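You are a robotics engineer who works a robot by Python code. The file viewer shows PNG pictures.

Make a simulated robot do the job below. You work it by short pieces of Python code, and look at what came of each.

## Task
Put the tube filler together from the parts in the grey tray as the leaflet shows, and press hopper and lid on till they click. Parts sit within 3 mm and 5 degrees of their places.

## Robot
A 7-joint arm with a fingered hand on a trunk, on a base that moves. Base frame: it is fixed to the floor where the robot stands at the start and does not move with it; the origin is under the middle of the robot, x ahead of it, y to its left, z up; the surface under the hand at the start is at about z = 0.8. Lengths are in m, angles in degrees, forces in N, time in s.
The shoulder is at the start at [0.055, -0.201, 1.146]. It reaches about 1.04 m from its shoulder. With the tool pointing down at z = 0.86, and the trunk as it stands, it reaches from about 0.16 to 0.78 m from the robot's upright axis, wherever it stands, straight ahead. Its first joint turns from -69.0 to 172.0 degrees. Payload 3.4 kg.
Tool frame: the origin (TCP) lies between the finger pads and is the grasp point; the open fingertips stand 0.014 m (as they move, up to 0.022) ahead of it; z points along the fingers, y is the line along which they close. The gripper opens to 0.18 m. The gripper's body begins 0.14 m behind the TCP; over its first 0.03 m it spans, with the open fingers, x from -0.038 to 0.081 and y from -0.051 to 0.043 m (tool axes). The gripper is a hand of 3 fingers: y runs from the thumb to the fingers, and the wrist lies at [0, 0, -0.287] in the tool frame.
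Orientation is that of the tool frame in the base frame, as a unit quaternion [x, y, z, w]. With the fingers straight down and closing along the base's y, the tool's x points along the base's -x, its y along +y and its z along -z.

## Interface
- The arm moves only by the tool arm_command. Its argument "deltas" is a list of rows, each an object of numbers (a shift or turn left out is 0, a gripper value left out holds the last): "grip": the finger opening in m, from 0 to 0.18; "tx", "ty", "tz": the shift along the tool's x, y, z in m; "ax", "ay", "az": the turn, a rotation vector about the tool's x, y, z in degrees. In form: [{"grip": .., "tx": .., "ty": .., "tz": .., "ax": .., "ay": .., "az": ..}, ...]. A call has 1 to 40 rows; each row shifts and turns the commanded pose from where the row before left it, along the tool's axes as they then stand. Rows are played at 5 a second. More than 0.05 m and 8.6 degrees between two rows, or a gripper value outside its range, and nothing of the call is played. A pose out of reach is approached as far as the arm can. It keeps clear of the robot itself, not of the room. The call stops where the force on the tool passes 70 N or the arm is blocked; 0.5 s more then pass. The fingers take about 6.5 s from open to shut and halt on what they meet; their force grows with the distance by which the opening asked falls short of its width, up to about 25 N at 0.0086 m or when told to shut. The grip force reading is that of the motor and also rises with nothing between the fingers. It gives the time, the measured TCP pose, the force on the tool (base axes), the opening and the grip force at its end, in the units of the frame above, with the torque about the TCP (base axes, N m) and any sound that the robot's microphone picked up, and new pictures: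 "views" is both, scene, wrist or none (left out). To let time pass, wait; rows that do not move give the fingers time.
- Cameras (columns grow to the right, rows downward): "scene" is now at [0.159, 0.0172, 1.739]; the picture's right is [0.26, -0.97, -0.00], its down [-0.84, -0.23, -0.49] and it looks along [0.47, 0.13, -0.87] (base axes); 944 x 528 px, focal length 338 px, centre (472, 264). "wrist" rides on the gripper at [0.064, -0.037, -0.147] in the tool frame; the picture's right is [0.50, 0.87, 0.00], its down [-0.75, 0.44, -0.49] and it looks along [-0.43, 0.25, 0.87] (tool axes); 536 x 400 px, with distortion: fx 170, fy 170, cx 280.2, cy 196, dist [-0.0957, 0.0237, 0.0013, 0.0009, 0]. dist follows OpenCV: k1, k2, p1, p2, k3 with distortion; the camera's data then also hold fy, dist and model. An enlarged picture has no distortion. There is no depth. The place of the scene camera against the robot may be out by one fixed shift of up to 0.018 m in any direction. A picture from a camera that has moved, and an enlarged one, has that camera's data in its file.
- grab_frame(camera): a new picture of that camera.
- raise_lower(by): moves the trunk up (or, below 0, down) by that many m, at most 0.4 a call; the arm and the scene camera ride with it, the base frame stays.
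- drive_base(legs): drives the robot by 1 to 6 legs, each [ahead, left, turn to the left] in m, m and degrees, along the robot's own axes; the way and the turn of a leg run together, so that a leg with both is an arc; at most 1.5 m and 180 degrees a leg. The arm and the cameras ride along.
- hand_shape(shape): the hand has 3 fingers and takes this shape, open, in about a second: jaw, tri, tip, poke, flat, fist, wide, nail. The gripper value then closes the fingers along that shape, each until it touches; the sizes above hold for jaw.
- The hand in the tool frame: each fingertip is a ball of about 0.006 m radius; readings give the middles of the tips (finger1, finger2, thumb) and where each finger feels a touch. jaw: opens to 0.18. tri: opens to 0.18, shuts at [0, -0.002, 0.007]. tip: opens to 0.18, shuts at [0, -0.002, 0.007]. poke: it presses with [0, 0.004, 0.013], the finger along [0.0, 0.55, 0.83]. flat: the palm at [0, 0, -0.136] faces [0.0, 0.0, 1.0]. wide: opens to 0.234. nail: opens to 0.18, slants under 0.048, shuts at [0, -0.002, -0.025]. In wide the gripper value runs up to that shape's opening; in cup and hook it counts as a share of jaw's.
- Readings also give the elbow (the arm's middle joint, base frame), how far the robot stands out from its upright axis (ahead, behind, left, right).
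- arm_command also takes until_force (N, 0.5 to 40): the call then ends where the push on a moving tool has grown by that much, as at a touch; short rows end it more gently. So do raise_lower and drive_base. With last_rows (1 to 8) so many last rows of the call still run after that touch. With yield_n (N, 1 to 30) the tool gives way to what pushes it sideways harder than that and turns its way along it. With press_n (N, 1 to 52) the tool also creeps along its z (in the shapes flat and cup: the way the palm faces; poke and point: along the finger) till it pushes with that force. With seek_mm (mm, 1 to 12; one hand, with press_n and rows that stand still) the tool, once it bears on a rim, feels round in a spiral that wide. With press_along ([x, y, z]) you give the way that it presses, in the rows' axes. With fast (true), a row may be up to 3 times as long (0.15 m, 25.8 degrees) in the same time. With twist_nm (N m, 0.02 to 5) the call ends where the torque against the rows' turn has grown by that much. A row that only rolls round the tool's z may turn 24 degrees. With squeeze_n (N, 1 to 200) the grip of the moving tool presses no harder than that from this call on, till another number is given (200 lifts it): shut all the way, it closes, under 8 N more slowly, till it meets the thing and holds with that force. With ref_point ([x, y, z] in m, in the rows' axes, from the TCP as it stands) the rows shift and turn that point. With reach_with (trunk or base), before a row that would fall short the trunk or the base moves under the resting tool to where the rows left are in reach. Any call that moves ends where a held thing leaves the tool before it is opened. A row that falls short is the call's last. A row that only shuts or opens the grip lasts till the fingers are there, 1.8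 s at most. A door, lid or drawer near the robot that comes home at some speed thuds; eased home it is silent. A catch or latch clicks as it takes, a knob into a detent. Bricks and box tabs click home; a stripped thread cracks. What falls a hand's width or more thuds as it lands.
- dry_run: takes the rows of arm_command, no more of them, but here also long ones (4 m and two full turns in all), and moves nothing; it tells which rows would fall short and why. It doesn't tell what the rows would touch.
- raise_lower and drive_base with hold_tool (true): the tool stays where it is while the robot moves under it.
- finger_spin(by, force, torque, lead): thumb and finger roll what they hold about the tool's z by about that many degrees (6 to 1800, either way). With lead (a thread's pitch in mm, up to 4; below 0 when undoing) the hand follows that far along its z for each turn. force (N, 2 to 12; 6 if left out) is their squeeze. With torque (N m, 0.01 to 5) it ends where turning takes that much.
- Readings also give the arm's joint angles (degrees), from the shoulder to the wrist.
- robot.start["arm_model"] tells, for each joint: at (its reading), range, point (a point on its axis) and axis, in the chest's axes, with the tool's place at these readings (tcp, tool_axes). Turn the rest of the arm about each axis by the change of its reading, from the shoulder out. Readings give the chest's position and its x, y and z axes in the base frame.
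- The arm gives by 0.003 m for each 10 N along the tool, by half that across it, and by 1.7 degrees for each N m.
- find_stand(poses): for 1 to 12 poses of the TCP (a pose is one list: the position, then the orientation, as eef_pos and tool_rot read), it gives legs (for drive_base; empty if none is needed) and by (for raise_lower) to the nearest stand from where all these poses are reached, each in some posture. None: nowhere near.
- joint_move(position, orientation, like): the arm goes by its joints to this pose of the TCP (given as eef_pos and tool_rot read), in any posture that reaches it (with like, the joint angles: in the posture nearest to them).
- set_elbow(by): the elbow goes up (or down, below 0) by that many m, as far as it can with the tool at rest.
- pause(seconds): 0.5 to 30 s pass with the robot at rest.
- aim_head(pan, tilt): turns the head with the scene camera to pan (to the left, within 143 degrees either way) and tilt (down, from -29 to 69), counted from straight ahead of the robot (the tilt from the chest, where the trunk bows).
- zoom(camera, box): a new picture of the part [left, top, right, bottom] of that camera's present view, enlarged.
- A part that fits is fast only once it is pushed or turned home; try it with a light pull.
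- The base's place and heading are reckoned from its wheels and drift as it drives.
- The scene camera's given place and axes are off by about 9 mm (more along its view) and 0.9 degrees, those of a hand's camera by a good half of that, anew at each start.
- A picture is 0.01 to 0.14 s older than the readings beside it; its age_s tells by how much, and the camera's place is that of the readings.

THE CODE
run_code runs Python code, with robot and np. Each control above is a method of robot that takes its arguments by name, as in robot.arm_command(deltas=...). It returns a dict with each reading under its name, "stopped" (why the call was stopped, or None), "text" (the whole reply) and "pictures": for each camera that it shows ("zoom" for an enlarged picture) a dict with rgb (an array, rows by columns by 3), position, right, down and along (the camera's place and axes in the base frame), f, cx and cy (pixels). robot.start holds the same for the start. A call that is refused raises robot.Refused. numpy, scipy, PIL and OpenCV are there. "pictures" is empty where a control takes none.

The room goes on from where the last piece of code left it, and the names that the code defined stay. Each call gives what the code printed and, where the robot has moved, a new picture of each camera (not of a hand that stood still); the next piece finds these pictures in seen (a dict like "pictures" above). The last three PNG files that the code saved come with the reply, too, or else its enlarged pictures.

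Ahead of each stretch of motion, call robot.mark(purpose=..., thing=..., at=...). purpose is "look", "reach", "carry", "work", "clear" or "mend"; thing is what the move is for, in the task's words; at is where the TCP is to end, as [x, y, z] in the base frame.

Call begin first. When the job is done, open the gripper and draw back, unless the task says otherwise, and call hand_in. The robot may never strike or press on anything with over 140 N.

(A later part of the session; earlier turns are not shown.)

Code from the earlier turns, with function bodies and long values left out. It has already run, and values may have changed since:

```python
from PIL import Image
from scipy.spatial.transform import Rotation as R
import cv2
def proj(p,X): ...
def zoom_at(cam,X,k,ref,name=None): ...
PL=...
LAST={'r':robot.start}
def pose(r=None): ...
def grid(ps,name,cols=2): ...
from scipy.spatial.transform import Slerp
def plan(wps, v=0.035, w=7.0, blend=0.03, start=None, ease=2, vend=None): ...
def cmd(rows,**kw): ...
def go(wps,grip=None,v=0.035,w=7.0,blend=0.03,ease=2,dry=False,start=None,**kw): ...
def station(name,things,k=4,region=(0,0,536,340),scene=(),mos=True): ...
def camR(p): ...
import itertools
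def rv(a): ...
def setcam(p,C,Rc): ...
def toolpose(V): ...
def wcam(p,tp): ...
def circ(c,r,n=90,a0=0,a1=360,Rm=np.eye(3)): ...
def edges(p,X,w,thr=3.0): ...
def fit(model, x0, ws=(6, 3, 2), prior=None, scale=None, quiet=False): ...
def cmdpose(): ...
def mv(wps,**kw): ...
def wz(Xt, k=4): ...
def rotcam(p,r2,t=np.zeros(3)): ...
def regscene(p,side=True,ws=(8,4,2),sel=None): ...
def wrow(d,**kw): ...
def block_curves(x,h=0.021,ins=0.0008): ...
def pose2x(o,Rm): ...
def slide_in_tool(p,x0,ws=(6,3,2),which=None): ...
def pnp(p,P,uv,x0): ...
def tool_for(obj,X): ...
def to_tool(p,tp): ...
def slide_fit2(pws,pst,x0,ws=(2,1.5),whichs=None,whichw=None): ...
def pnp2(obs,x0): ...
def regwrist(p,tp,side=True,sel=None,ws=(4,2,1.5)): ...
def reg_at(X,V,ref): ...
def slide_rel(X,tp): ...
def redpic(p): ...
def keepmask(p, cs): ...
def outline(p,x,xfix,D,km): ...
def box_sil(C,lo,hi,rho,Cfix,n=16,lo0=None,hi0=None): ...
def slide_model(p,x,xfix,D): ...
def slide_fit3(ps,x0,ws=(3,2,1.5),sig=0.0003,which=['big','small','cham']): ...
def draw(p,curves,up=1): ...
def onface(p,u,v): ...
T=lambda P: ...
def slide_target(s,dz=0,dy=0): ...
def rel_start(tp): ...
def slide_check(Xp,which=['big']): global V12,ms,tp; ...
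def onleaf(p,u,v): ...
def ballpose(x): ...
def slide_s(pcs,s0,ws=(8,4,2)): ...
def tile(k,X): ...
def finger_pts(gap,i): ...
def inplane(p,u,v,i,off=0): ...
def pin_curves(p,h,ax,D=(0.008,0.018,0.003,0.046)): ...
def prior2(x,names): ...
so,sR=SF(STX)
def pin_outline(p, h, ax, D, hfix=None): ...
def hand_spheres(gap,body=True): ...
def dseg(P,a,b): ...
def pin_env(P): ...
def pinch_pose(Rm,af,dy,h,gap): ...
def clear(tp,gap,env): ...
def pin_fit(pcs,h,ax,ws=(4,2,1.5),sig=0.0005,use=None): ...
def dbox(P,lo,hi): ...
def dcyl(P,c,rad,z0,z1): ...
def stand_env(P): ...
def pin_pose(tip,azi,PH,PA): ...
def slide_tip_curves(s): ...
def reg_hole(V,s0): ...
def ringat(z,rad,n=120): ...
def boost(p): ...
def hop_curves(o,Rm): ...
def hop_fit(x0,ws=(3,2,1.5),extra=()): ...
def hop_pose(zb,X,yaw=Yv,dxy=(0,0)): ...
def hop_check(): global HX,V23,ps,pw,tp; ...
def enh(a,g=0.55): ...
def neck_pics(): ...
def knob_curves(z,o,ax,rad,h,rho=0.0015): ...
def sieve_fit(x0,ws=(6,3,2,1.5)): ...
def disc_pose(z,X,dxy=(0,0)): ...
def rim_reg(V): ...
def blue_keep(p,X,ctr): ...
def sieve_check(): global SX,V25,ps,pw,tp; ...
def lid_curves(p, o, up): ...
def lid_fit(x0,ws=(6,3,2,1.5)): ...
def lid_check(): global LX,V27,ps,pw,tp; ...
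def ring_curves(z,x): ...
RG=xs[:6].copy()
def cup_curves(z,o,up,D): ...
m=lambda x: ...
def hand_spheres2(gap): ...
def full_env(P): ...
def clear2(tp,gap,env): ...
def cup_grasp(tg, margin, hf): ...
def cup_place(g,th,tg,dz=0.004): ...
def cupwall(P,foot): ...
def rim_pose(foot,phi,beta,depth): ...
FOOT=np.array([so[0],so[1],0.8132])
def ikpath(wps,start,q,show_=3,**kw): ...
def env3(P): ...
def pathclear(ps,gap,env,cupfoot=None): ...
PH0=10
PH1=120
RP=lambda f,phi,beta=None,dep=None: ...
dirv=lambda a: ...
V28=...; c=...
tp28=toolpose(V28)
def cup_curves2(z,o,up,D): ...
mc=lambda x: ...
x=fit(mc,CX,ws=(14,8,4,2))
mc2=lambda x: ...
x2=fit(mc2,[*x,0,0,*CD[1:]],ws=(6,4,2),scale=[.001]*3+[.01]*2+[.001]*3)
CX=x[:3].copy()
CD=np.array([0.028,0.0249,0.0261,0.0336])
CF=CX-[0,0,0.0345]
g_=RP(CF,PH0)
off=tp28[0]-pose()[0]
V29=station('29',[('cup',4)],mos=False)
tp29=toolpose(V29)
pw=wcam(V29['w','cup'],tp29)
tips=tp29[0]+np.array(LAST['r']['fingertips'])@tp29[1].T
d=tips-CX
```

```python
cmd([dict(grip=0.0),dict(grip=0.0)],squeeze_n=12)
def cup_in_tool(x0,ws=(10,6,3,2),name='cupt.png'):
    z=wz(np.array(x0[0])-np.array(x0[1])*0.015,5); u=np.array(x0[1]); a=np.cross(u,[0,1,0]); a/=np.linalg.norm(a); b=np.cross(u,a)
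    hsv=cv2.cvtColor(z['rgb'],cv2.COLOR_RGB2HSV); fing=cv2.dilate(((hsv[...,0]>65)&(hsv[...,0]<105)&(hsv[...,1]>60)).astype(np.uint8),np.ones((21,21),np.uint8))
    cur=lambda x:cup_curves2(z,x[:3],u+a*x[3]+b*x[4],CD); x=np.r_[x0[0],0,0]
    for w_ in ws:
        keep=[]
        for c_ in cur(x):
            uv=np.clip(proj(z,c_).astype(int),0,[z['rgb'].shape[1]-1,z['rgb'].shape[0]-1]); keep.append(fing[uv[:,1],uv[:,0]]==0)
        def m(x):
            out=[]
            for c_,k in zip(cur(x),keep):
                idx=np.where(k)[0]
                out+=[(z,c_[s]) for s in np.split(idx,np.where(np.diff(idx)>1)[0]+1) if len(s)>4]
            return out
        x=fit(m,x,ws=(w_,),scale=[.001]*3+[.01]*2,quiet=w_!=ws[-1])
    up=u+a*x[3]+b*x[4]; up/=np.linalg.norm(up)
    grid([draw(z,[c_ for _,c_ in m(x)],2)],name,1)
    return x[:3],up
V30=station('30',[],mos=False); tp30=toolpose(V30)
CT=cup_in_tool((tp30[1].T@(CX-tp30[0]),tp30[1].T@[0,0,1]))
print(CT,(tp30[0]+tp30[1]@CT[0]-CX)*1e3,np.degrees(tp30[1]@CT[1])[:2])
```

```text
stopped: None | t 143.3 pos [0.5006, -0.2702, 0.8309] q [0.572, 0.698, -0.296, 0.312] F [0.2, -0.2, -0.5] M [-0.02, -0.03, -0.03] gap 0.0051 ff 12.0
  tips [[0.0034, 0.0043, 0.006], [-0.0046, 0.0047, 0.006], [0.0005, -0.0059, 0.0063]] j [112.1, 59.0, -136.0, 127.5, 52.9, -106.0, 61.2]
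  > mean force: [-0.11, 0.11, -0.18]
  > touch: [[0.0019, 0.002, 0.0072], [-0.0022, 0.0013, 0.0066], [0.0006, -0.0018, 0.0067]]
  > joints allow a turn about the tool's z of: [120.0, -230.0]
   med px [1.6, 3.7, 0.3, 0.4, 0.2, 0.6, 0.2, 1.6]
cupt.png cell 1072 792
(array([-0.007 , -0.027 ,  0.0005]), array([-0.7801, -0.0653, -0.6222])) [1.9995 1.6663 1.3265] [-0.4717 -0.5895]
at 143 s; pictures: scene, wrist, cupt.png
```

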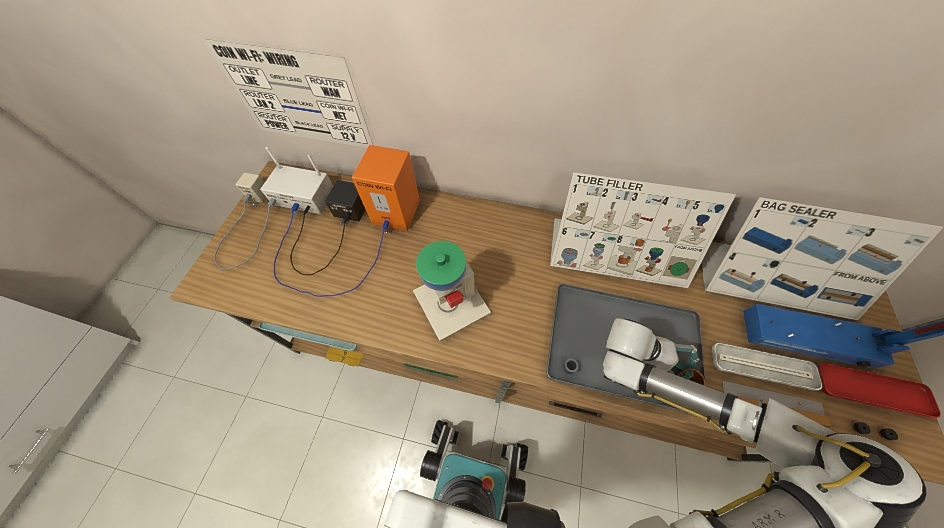

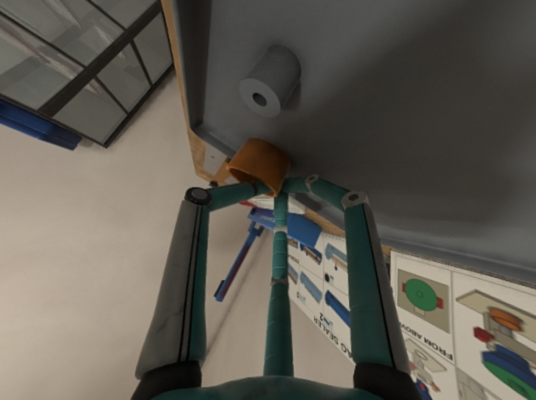

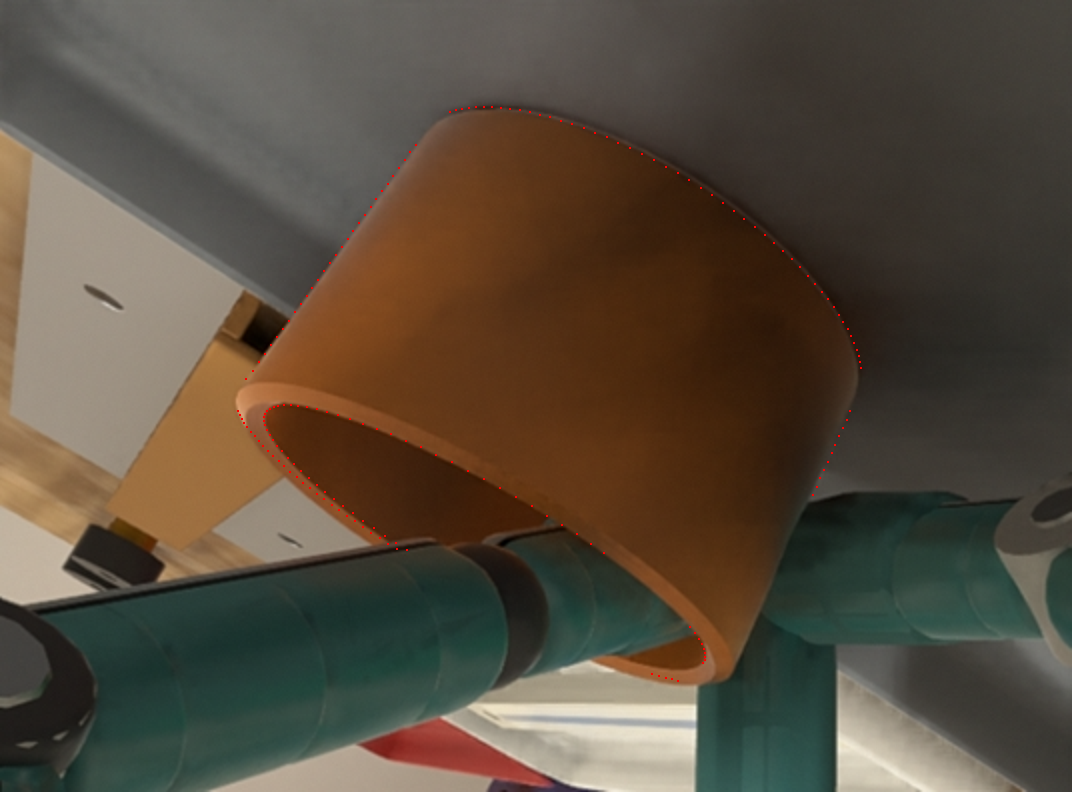

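```python
tgt=RP(FOOT,PH1)
robot.mark(purpose='carry',thing='cup',at=tgt[0].round(3).tolist())
c=cmdpose()
mv([(c[0]+[0.002,0.006,0.05],c[1])],v=0.016)
V31=station('31',[],mos=False); tp31=toolpose(V31)
CT=cup_in_tool(CT,ws=(6,3,2,2))
print(CT,np.degrees(tp31[1]@CT[1])[:2])
```

```text
(cmd-meas [-0.8 -0.8  1.8] 0.33 )
stopped: None | t 145.0 pos [0.5011, -0.265, 0.8842] q [0.572, 0.699, -0.296, 0.312] F [0.3, -1.1, -0.2] M [0.0, -0.02, -0.03] gap 0.0057 ff 11.7
  tips [[0.0048, 0.003, 0.0055], [-0.0041, 0.0041, 0.005], [0.0005, -0.0064, 0.0063]] j [116.6, 60.5, -132.1, 130.1, 57.1, -110.5, 57.7]
  > touch: [[0.0032, 0.0011, 0.0073], [-0.0035, 0.0006, 0.0049], [0.0005, -0.0032, 0.0054]]
  > joints allow a turn about the tool's z of: [120.0, -230.0]
  err mm [-0.7  0.   1.5] deg [ 0.12  0.28 -0.14]
   med px [0.6, 0.9, 1.9, 0.6, 0.5, 0.3, 0.2, 0.4]
   med px [0.6, 1.1, 1.0, 0.7, 0.4, 0.3, 0.2, 0.2]
cupt.png cell 1072 792
(array([-0.0068, -0.0274, -0.0004]), array([-0.7762, -0.0641, -0.6272])) [-0.4061 -0.2639]
at 145 s; pictures: scene, wrist, cupt.png
```

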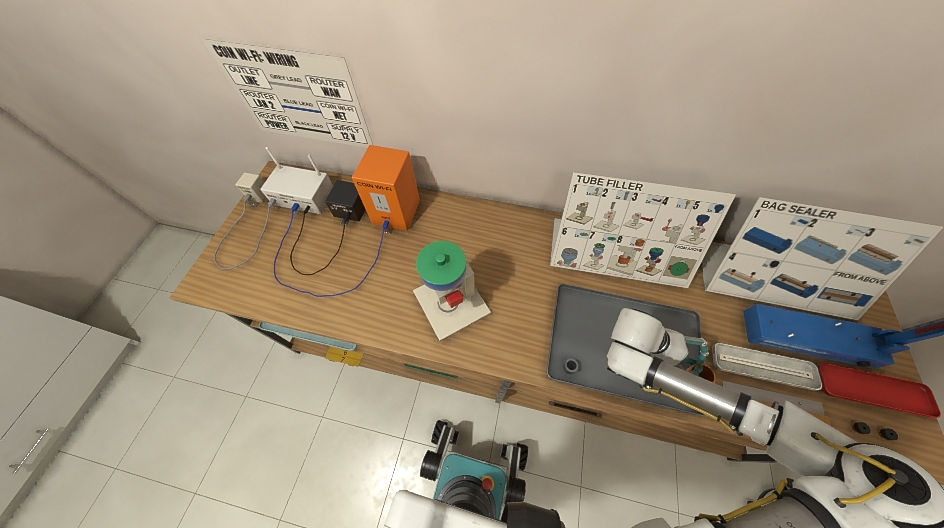

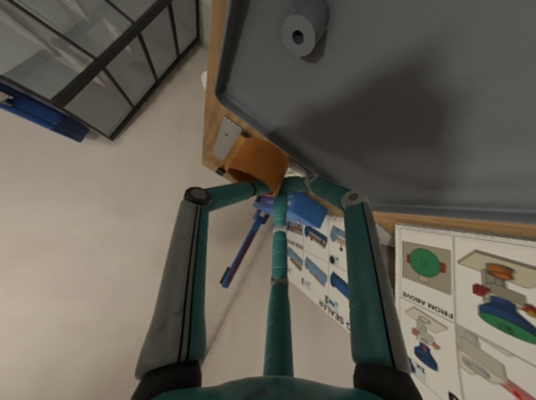

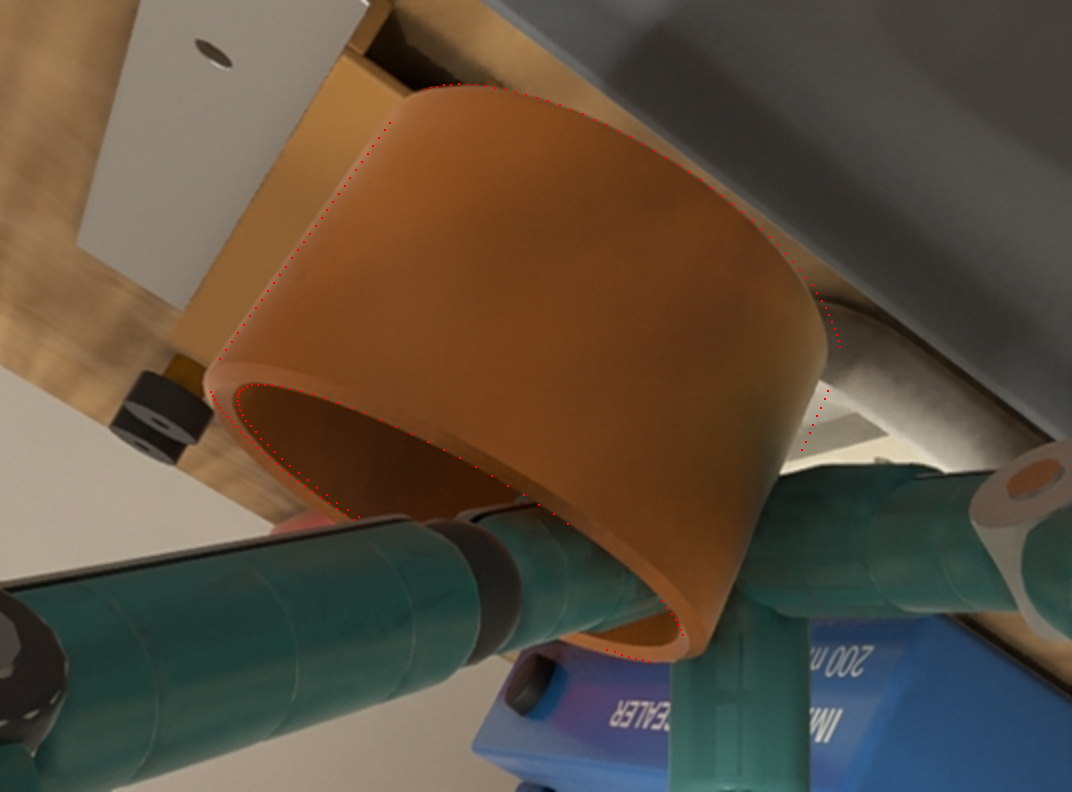

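```python
c=cmdpose()
wps=[RP([0.55,-0.12,0.862],35),RP([0.535,0.10,0.862],55),RP([0.435,0.29,0.845],82),RP(FOOT+dirv(203)*0.115+[0,0,0.018],105),RP(FOOT+dirv(200)*0.075+[0,0,0.012],PH1)]
ps=plan(wps,start=c,v=0.01,w=2,blend=0.04)
print(pathclear(ps,0.006,env3))
def cup_pts(tp_,CT):
    o=tp_[0]+tp_[1]@CT[0]; u=tp_[1]@CT[1]; a=np.cross(u,[1,0,0]); a/=np.linalg.norm(a); Rm=np.stack([a,np.cross(u,a),u],1)
    return np.vstack([circ(o,0.028,36,Rm=Rm),circ(o-u*0.0343,0.0261,72,Rm=Rm)])
print({k:round(min(env3(cup_pts(t_,CT))[k].min() for t_ in ps)*1e3,1) for k in ('head','col','slide','plate','ring','noz')})
go(wps,start=c,blend=0.04,v=0.03,w=6,dry=True)
q,_=ikpath(wps,c,np.array(LAST['r']['joint angles']),4,blend=0.04)
```

```text
{'plate': (21.6, 0, 84)}
{'head': np.float64(50.0), 'col': np.float64(57.1), 'slide': np.float64(66.0), 'plate': np.float64(13.7), 'ring': np.float64(20.5), 'noz': np.float64(40.4)}
30 every row is in reach
fingertips at the last pose, as now bent (base frame): [[0.437, 0.402, 0.847], [0.441, 0.405, 0.854], [0.445, 0.395, 0.851]]
0 [ 0.506 -0.255  0.883] wrist [ 0.47 -0.03  1.06] [ 116.   60. -132.  130.   56. -109.   57.] 0.0
4 [ 0.554 -0.139  0.889] wrist [0.45 0.06 1.07] [ 114.   48. -129.  133.   54. -107.   56.] 0.0
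8 [ 0.56  -0.006  0.891] wrist [0.41 0.16 1.07] [ 112.   33. -125.  136.   56. -108.   59.] 0.0
12 [0.541 0.128 0.89 ] wrist [0.36 0.26 1.07] [ 109.   17. -119.  135.   59. -111.   61.] 0.0
16 [0.476 0.247 0.881] wrist [0.27 0.33 1.06] [ 106.    2. -116.  138.   57. -113.   63.] 0.0
20 [0.421 0.349 0.868] wrist [0.2  0.35 1.05] [ 106.   -9. -119.  138.   48. -108.   57.] 0.0
24 [0.431 0.396 0.855] wrist [0.23 0.3  1.04] [ 112.   -4. -129.  139.   25.  -86.   42.] 0.0
25 [0.436 0.399 0.854] wrist [0.24 0.3  1.03] [ 112.   -2. -131.  139.   22.  -83.   41.] 0.0
at 145 s; pictures: scene, wrist
```

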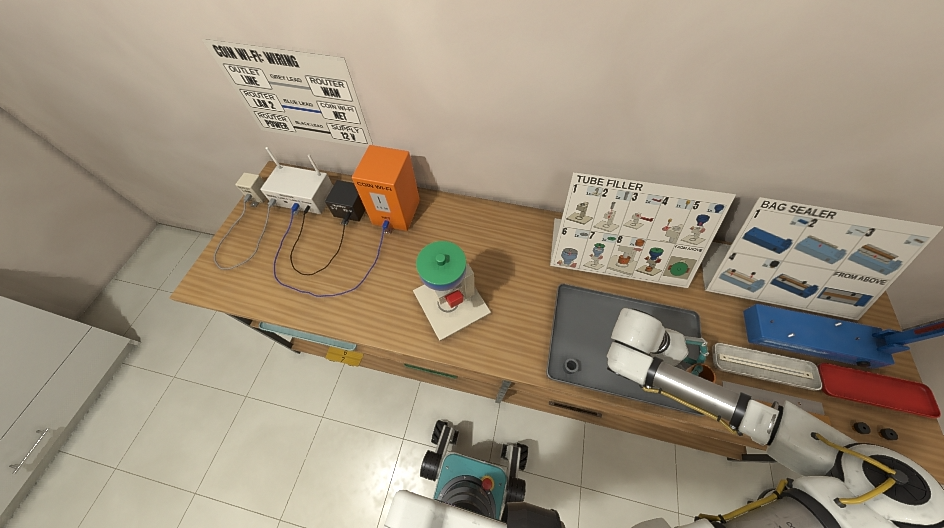

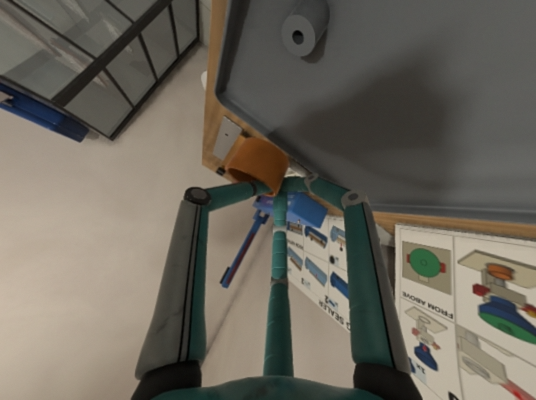

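```python
go(wps,start=c,blend=0.04,v=0.03,w=6)
PL['ring']=np.array([so[0],so[1],0.83]); PL['ring2']=FOOT+dirv(200)*0.03+[0,0,0.03]
V32=station('32',[('ring2',2.5),('ring',5)],scene=['ring2','hop'],mos=False); tp32=toolpose(V32)
CT=cup_in_tool(CT,ws=(14,10,6,3,2))
print(CT,np.degrees(tp32[1]@CT[1])[:2])
grid([Image.fromarray(V32['w','ring2']['rgb']),Image.fromarray(V32['s','ring2']['rgb'])],'v32.png',2)
```

```text
stopped: None | t 152.2 pos [0.437, 0.3982, 0.8553] q [-0.245, 0.869, 0.089, 0.421] F [-0.5, -0.1, 0.0] M [0.01, 0.0, -0.01] gap 0.006 ff 11.6
  tips [[0.0052, 0.0015, 0.0064], [-0.0039, 0.0028, 0.0053], [-0.0003, -0.0078, 0.0073]] j [117.2, -5.3, -132.4, 138.6, 23.9, -79.6, 45.4]
  > touch: [[0.0042, -0.0007, 0.0081], [-0.0029, -0.0002, 0.0053], [-0.0004, -0.0051, 0.0071]]
  > joints allow a turn about the tool's z of: [240.0, -240.0]
  err mm [ 1.1 -0.4  0.8] deg [-0.01  0.11  0.08]
   med px [1.0, 2.1, 0.3, 0.2, 1.5, 0.5, 0.2, 0.4]
cupt.png cell 1072 792
(array([-0.0078, -0.0291,  0.0016]), array([-0.7546, -0.046 , -0.6545])) [-1.7205 -0.6284]
v32.png cell 944 528
at 152 s; pictures: scene, wrist, cupt.png, v32.png
```

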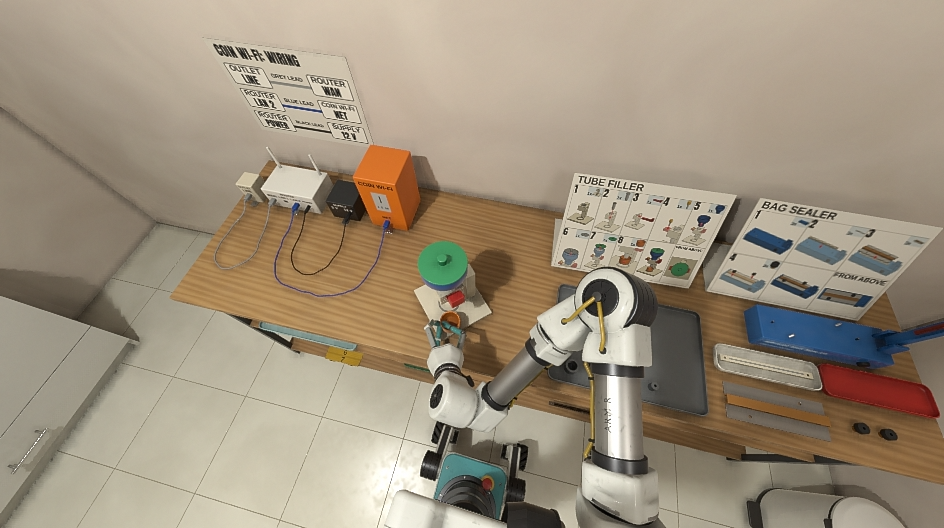

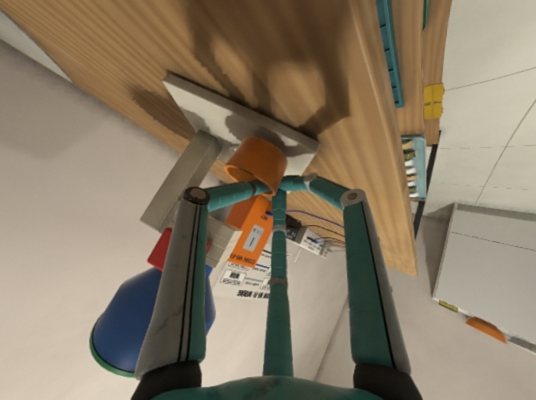

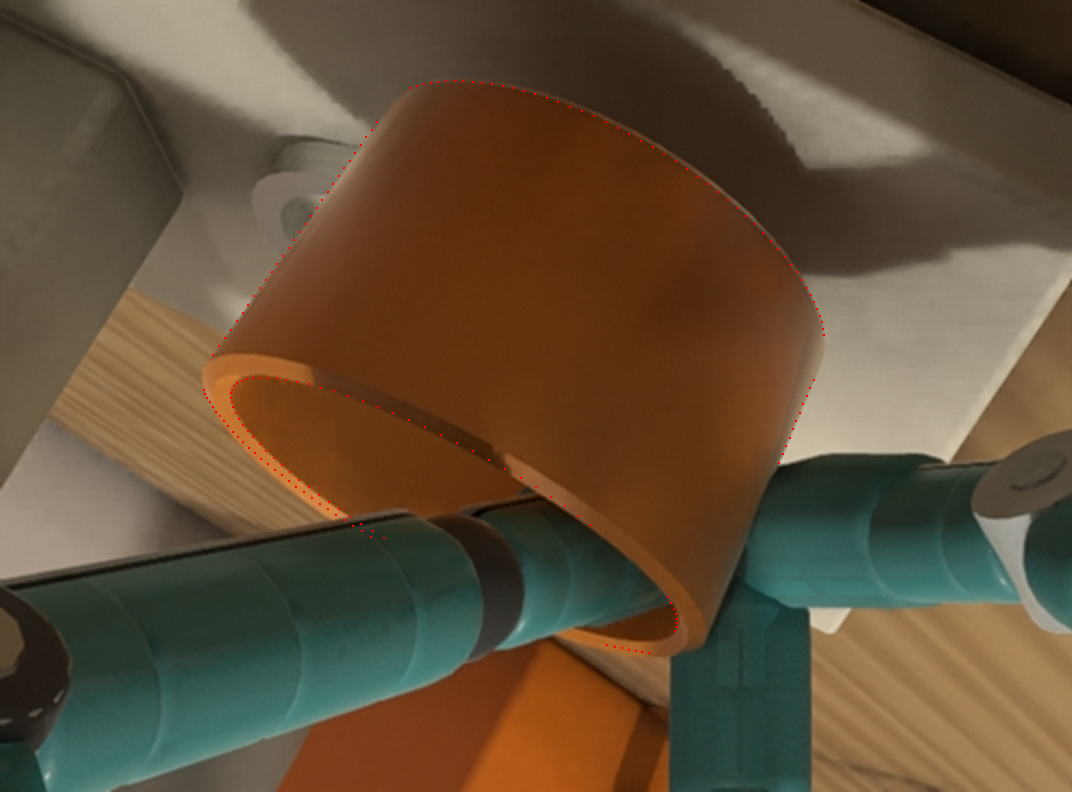

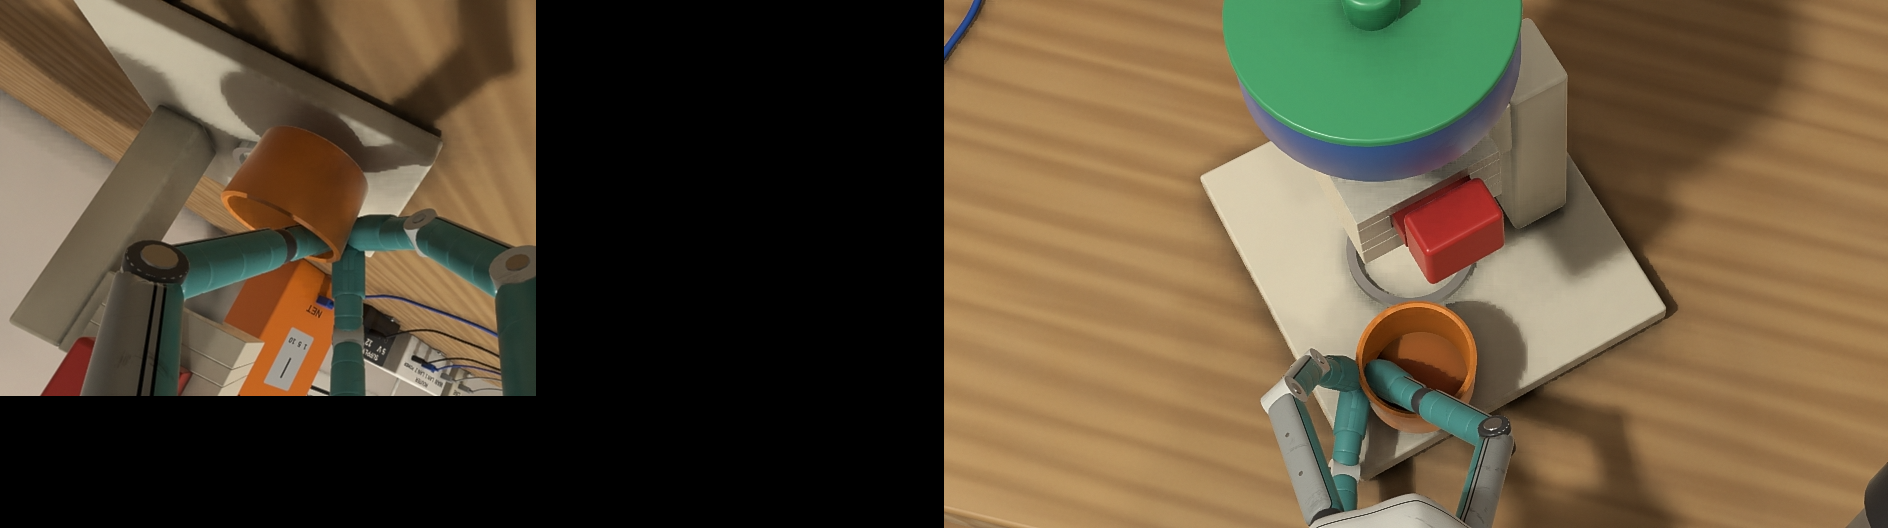

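```python
def masked(z,cs,keep):
    out=[]
    for c_,k in zip(cs,keep):
        idx=np.where(k)[0]
        out+=[(z,c_[s]) for s in np.split(idx,np.where(np.diff(idx)>1)[0]+1) if len(s)>4]
    return out
def hidemask(z,extra=()):
    hsv=cv2.cvtColor(z['rgb'],cv2.COLOR_RGB2HSV); M=((hsv[...,0]>60)&(hsv[...,0]<125)&(hsv[...,1]>60))|(((hsv[...,0]<4)|(hsv[...,0]>170))&(hsv[...,1]>120))
    M=M.astype(np.uint8)
    for X in extra: cv2.fillConvexPoly(M,cv2.convexHull(proj(z,X).astype(np.int32)),1)
    return cv2.dilate(M,np.ones((11,11),np.uint8))
def keeps(z,cs,M):
    out=[]
    for c_ in cs:
        uv=proj(z,c_); ins=(uv>3).all(1)&(uv[:,0]<M.shape[1]-3)&(uv[:,1]<M.shape[0]-3); uv=np.clip(uv.astype(int),0,[M.shape[1]-1,M.shape[0]-1]); out.append(ins&(M[uv[:,1],uv[:,0]]==0))
    return out
HEADBOX=so+np.array(list(itertools.product([-.035,.035],[-.035,.035],[-.0546,-.0104])))@sR.T
def cup_world(V,tp_,CT,name='cw.png',ws=(5,3,2,2),usescene=True):
    ph=regscene(V['s','hop'],sel=[2,3,10]); ps_=setcam(V['s','ring2'],ph['position'],camR(ph))
    o=tp_[0]+tp_[1]@CT[0]; u=tp_[1]@CT[1]
    pw_=wcam(zoom_at('wrist',o-u*0.017,4,V['w']),tp_)
    cw=lambda x:cup_curves2(pw_,x[:3],[x[3],x[4],1],CD); cs_=lambda x:cup_curves2(ps_,x[:3],[x[3],x[4],1],CD)[:3]
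    x=np.r_[o,u[:2]/u[2]]; Mw=hidemask(pw_); Ms=hidemask(ps_,[HEADBOX])
    for w_ in ws:
        kw=keeps(pw_,cw(x),Mw); ks=keeps(ps_,cs_(x),Ms)
        m=lambda x:masked(pw_,cw(x),kw)+(masked(ps_,cs_(x),ks) if usescene else [])
        x=fit(m,x,ws=(w_,),scale=[.001]*3+[.01]*2,quiet=True)
    fit(m,x,ws=(2,),scale=[.001]*3+[.01]*2)
    u=np.array([x[3],x[4],1]); u/=np.linalg.norm(u); foot=x[:3]-u*0.0343
    print('moved',((x[:3]-o)*1e3).round(1),'foot-FOOT mm',((foot-FOOT)*1e3).round(1),'tilt',np.degrees(u[:2]).round(1))
    a=draw(pw_,[c_ for z,c_ in m(x) if z is pw_]+ring_curves(pw_,RG),2); b=draw(ps_,[c_ for z,c_ in masked(ps_,cs_(x),ks)]+ring_curves(ps_,RG),3)
    uv=proj(ps_,(foot+FOOT)/2+[0,0,0.015])[0]*3; b=b.crop((int(uv[0]-400),int(uv[1]-396),int(uv[0]+400),int(uv[1]+396)))
    grid([a,b],name,2)
    return x[:3],u,pw_,ps_
o_,u_,pw,ps=cup_world(V32,tp32,CT)
```

```text
scene rot [-0.2185 -2.4093]
   med px [1.7, 1.0, 0.3, 1.8, 0.2, 0.4, 0.7, 1.2, 1.2, 1.3, 0.7]
moved [-1.4 -0.5  0.5] foot-FOOT mm [-68.7 -26.4  14.7] tilt [-1.3 -0.8]
cw.png cell 1072 792
at 152 s; pictures: none, as the robot has not moved
```

View /cw.png

```text
The path /cw.png does not exist. Please provide a valid path.
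```

```python
import os; print(os.getcwd(), os.path.abspath('cw.png'))
```

```text
/workdir/runs/start0 /workdir/runs/start0/cw.png
at 152 s; pictures: none, as the robot has not moved
```

View /workdir/runs/start0/cw.png

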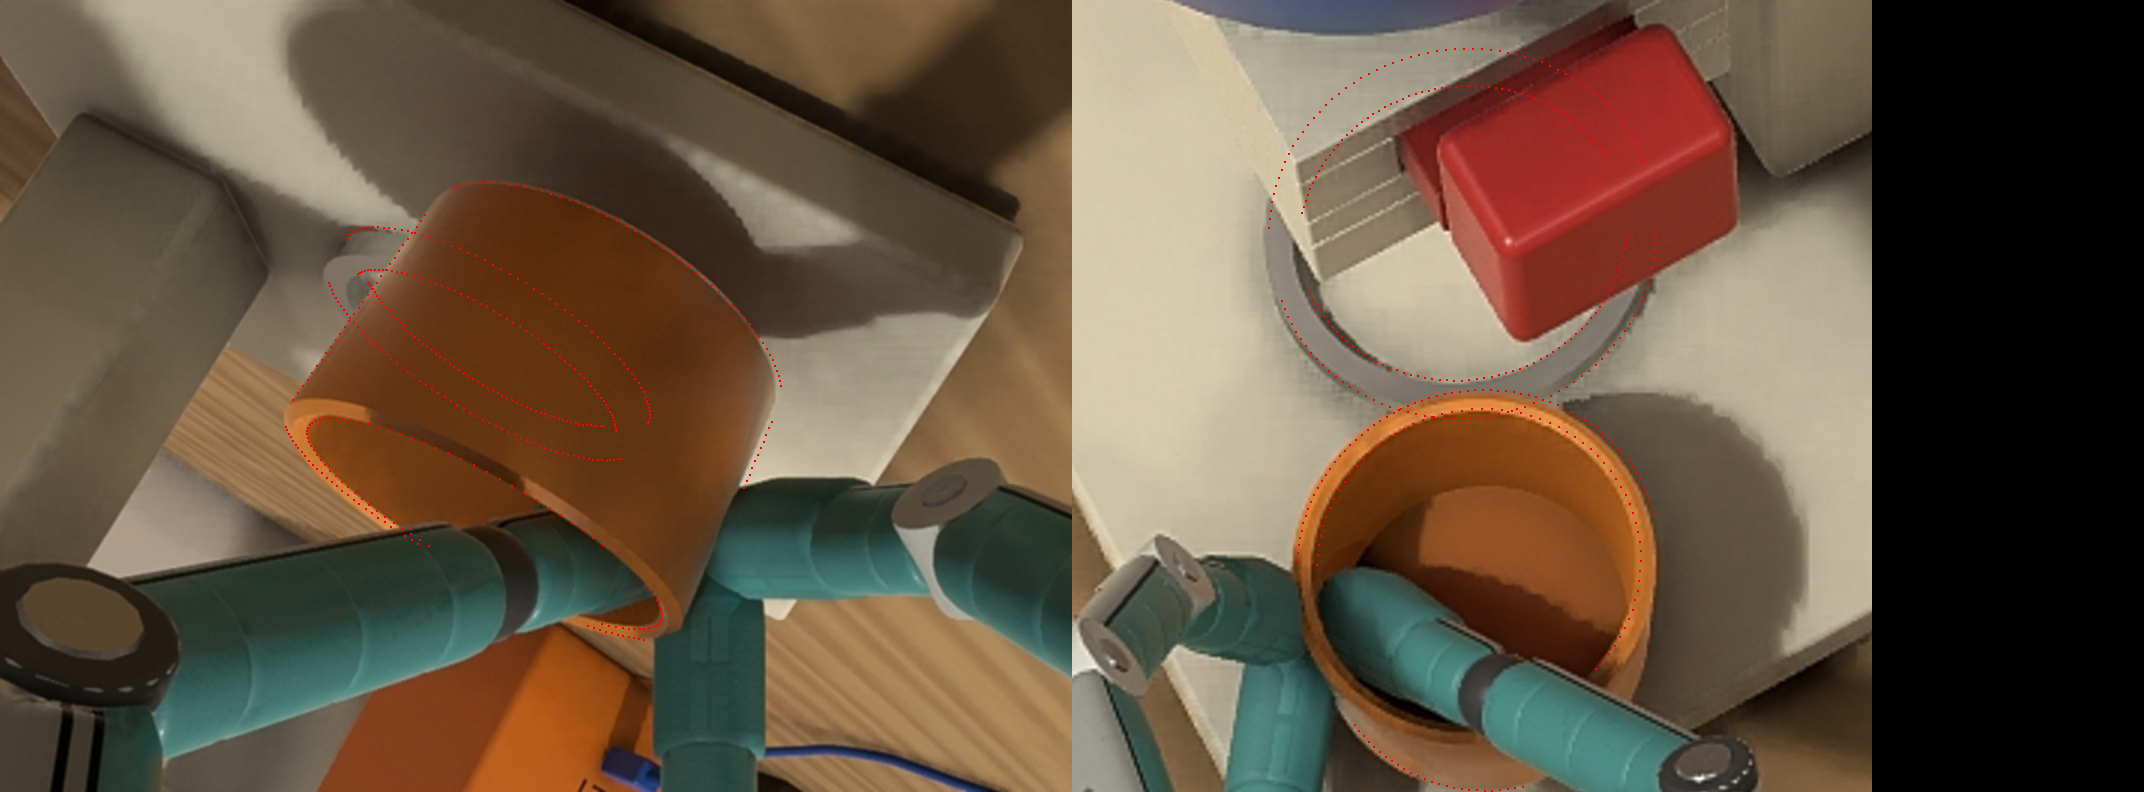

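```python
CT=(tp32[1].T@(o_-tp32[0]),tp32[1].T@u_)
def cup_target(tp_,CT,foot,level=1.0):
    u=tp_[1]@CT[1]; Rm=rv(np.cross(u,[0,0,1])*level)@tp_[1]
    return foot-Rm@(CT[0]-CT[1]*0.0343),Rm
t_=cup_target(tp32,CT,FOOT+[0,0,0.0085]); c=cmdpose()
ps_l=plan([t_],start=c,v=0.003)
print(pathclear(ps_l,0.004,env3)); print({k:round(min(env3(cup_pts(t,CT))[k].min() for t in ps_l)*1e3,1) for k in ('col','plate','ring','noz')})
off=tp32[0]-pose()[0]; print(off*1e3)
assert pathclear(ps_l,0.004,env3)['noz'][0]>2 and pathclear(ps_l,0.004,env3)['slide'][0]>8
mv([t_],v=0.012,until_force=2.5)
V33=station('33',[('ring2',2.5)],scene=['ring2','hop'],mos=False); tp33=toolpose(V33)
o_,u_,pw,ps=cup_world(V33,tp33,CT,name='cw33.png')
```

```text
{'head': (12.1, 1, 26), 'slide': (12.0, 2, 26), 'noz': (5.8, 2, 26), 'plate': (17.0, 0, 26), 'ring': (12.2, 0, 26)}
{'col': np.float64(7.1), 'plate': np.float64(8.5), 'ring': np.float64(3.3), 'noz': np.float64(7.3)}
[ 0.2991 -0.1998 -0.2263]
stopped: None | t 155.7 pos [0.5065, 0.4262, 0.8495] q [-0.246, 0.875, 0.085, 0.407] F [-0.2, 0.4, -0.1] M [0.01, 0.04, 0.02] gap 0.0061 ff 11.4
  tips [[0.0052, 0.0015, 0.0064], [-0.0043, 0.0028, 0.0052], [-0.0003, -0.0078, 0.0073]] j [117.7, -3.2, -131.8, 127.6, 26.8, -67.4, 38.3]
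  > touch: [[0.0036, -0.0012, 0.008], [-0.0031, -0.0009, 0.0053], [-0.0001, -0.005, 0.0064]]
  > joints allow a turn about the tool's z of: [240.0, -240.0]
  err mm [-0.1  1.5  0.5] deg [-0.08  0.21 -0.01]
scene rot [ 1.4546 -0.9024]
   med px [2.3, 1.0, 0.2, 0.7, 0.5, 0.6, 0.3, 1.7, 0.2]
moved [ 0.6 -0.  -0.4] foot-FOOT mm [-0.3  1.1  8.4] tilt [ 0.6 -0.5]
cw33.png cell 1072 792
at 156 s; pictures: scene, wrist
```

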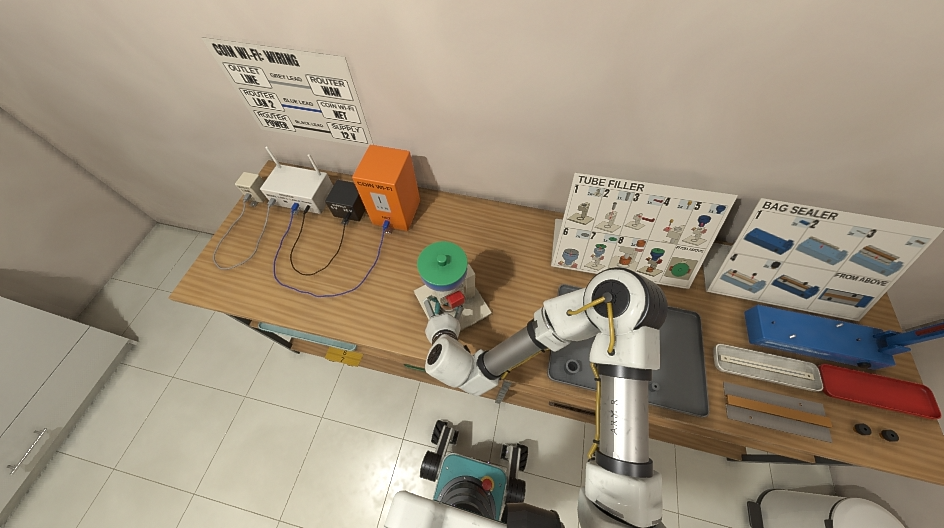

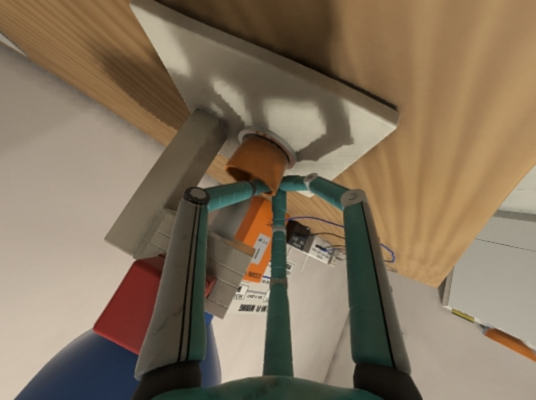

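View /workdir/runs/start0/cw33.png

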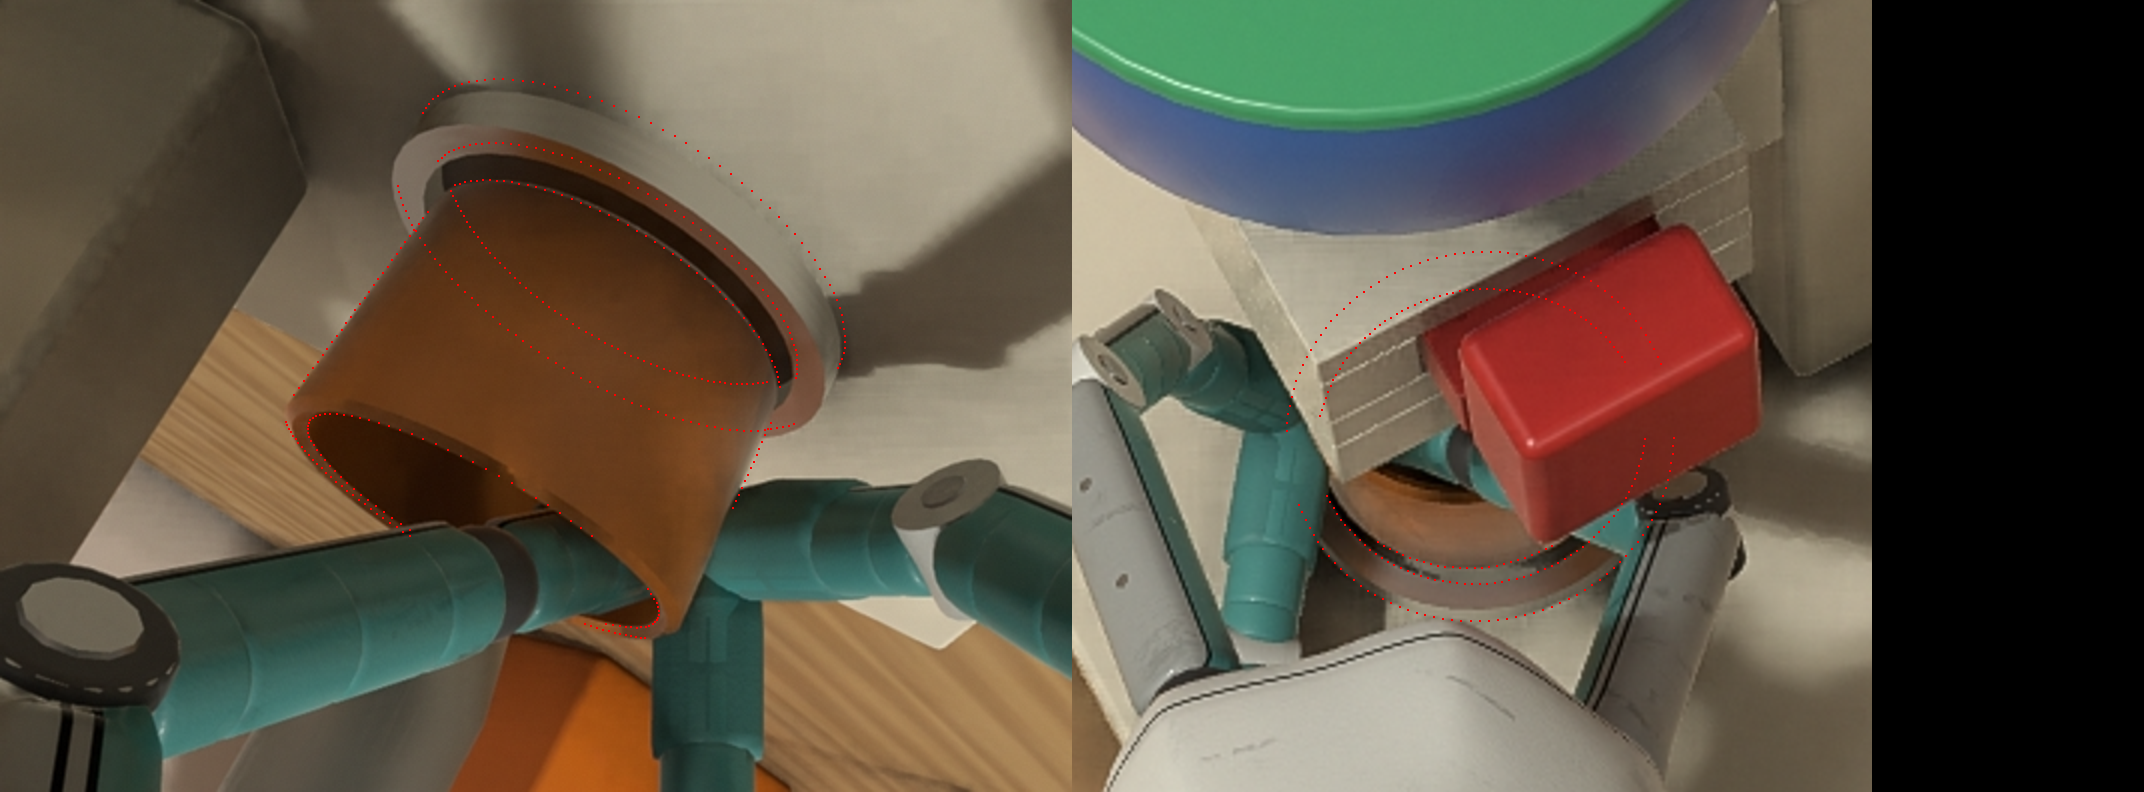

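```python
pw=wcam(zoom_at('wrist',FOOT+[0,0,0.02],5,V33['w']),tp33)
def ringc(z,x):
    o=np.array([so[0]+x[0],so[1]+x[1],x[2]]); v=(z['position']-o)*[1,1,0]; v/=np.linalg.norm(v); Rm=np.stack([v,np.cross([0,0,1],v),[0,0,1]],1)
    return [circ(o+[0,0,RG[0]],RG[2],90,-110,110,Rm),circ(o+[0,0,RG[1]],RG[2],60,-75,75,Rm),circ(o+[0,0,RG[0]],RG[3],70,-90,90,Rm)]
xr=fit(lambda x:[(pw,c_) for c_ in ringc(pw,x)],[0,0,0],ws=(5,3,2)); print('ring',xr*1e3)
Mw=hidemask(pw); cw=lambda x:cup_curves2(pw,x[:3],[x[3],x[4],1],CD); x=np.r_[o_,u_[:2]]
for w_ in (5,3,2,2):
    kw=keeps(pw,cw(x),Mw); m=lambda x:masked(pw,cw(x),kw); x=fit(m,x,ws=(w_,),scale=[.001]*3+[.01]*2)
uu=np.array([x[3],x[4],1]); ft=x[:3]-uu*0.0343; print('foot (wrist only)',(ft-FOOT)*1e3,np.degrees(uu[:2]))
grid([draw(pw,ringc(pw,xr)+[c_ for _,c_ in m(x)],2),draw(pw,[],2)],'r33.png',2)
```

```text
med px [0.3, 0.8, 0.1]
ring [0.5075 0.6454 1.1533]
   med px [2.6, 3.1, 0.3, 0.3, 1.7, 1.4, 0.5, 1.1]
   med px [1.8, 1.6, 0.8, 0.4, 4.6, 0.7, 0.2, 0.5]
   med px [0.4, 0.5, 1.5, 0.9, None, 0.2, 0.3, 0.3]
   med px [0.4, 0.5, 0.7, 0.7, 0.4, 0.1, 0.4, 0.4]
foot (wrist only) [1.6175 2.1019 7.8748] [-1.8054 -1.8172]
r33.png cell 1072 792
at 156 s; pictures: none, as the robot has not moved
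```

View /workdir/runs/start0/r33.png

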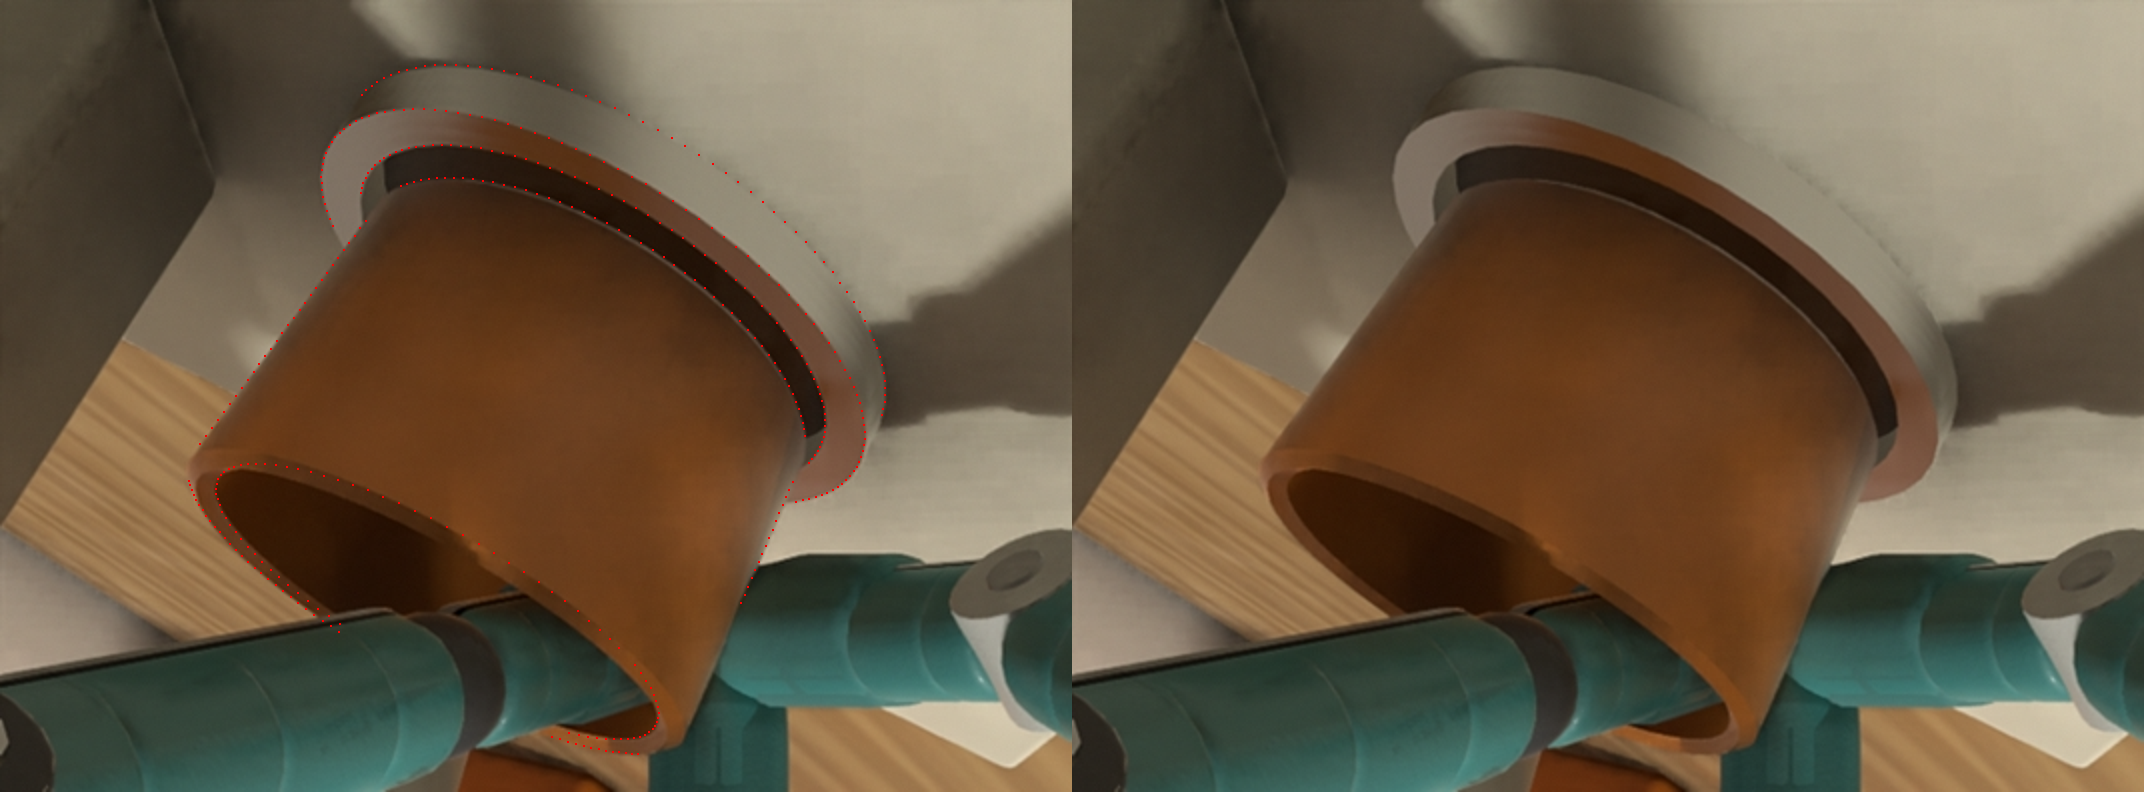

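```python
edges(ps,circ(so,0.02),2)
def near(z,o,rr,a0,a1,n=40):
    v=(z['position']-o)*[1,1,0]; v/=np.linalg.norm(v); return circ(o,rr,n,a0,a1,np.stack([v,np.cross([0,0,1],v),[0,0,1]],1))
rc=[near(ps,FOOT,0.032,-50,50),near(ps,FOOT+[0,0,0.0053],0.0275,-50,45)]
xx=fit(lambda x:[(z,c_) for z in [rotcam(ps,x)] for c_ in rc[:1]],[0,0],ws=(6,3,2)); xx=fit(lambda x:[(z,c_) for z in [rotcam(ps,x)] for c_ in rc],xx,ws=(2,2)); print(xx*1e3)
p2=rotcam(ps,xx); ims=[]
for d in (None,-1.5,0,1.5):
    cs=[] if d is None else rc+[near(p2,FOOT+dirv(30)*d*1e-3+dirv(120)*0.00075+[0,0,0.007+h_],r_,-45,15) for h_,r_ in ((0.0007,0.0261),(0.034,0.028),(0.034,0.0249))]
    b=draw(p2,cs,6); uv=proj(p2,FOOT+dirv(225)*0.015+[0,0,0.015])[0]*6; ims.append(b.crop((int(uv[0]-400),int(uv[1]-250),int(uv[0]+400),int(uv[1]+330))))
grid(ims,'s33.png',2)
```

```text
med px [0.8]
   med px [0.9, 0.6]
[-0.9284 -1.3446]
s33.png cell 800 580
at 156 s; pictures: s33.png
```

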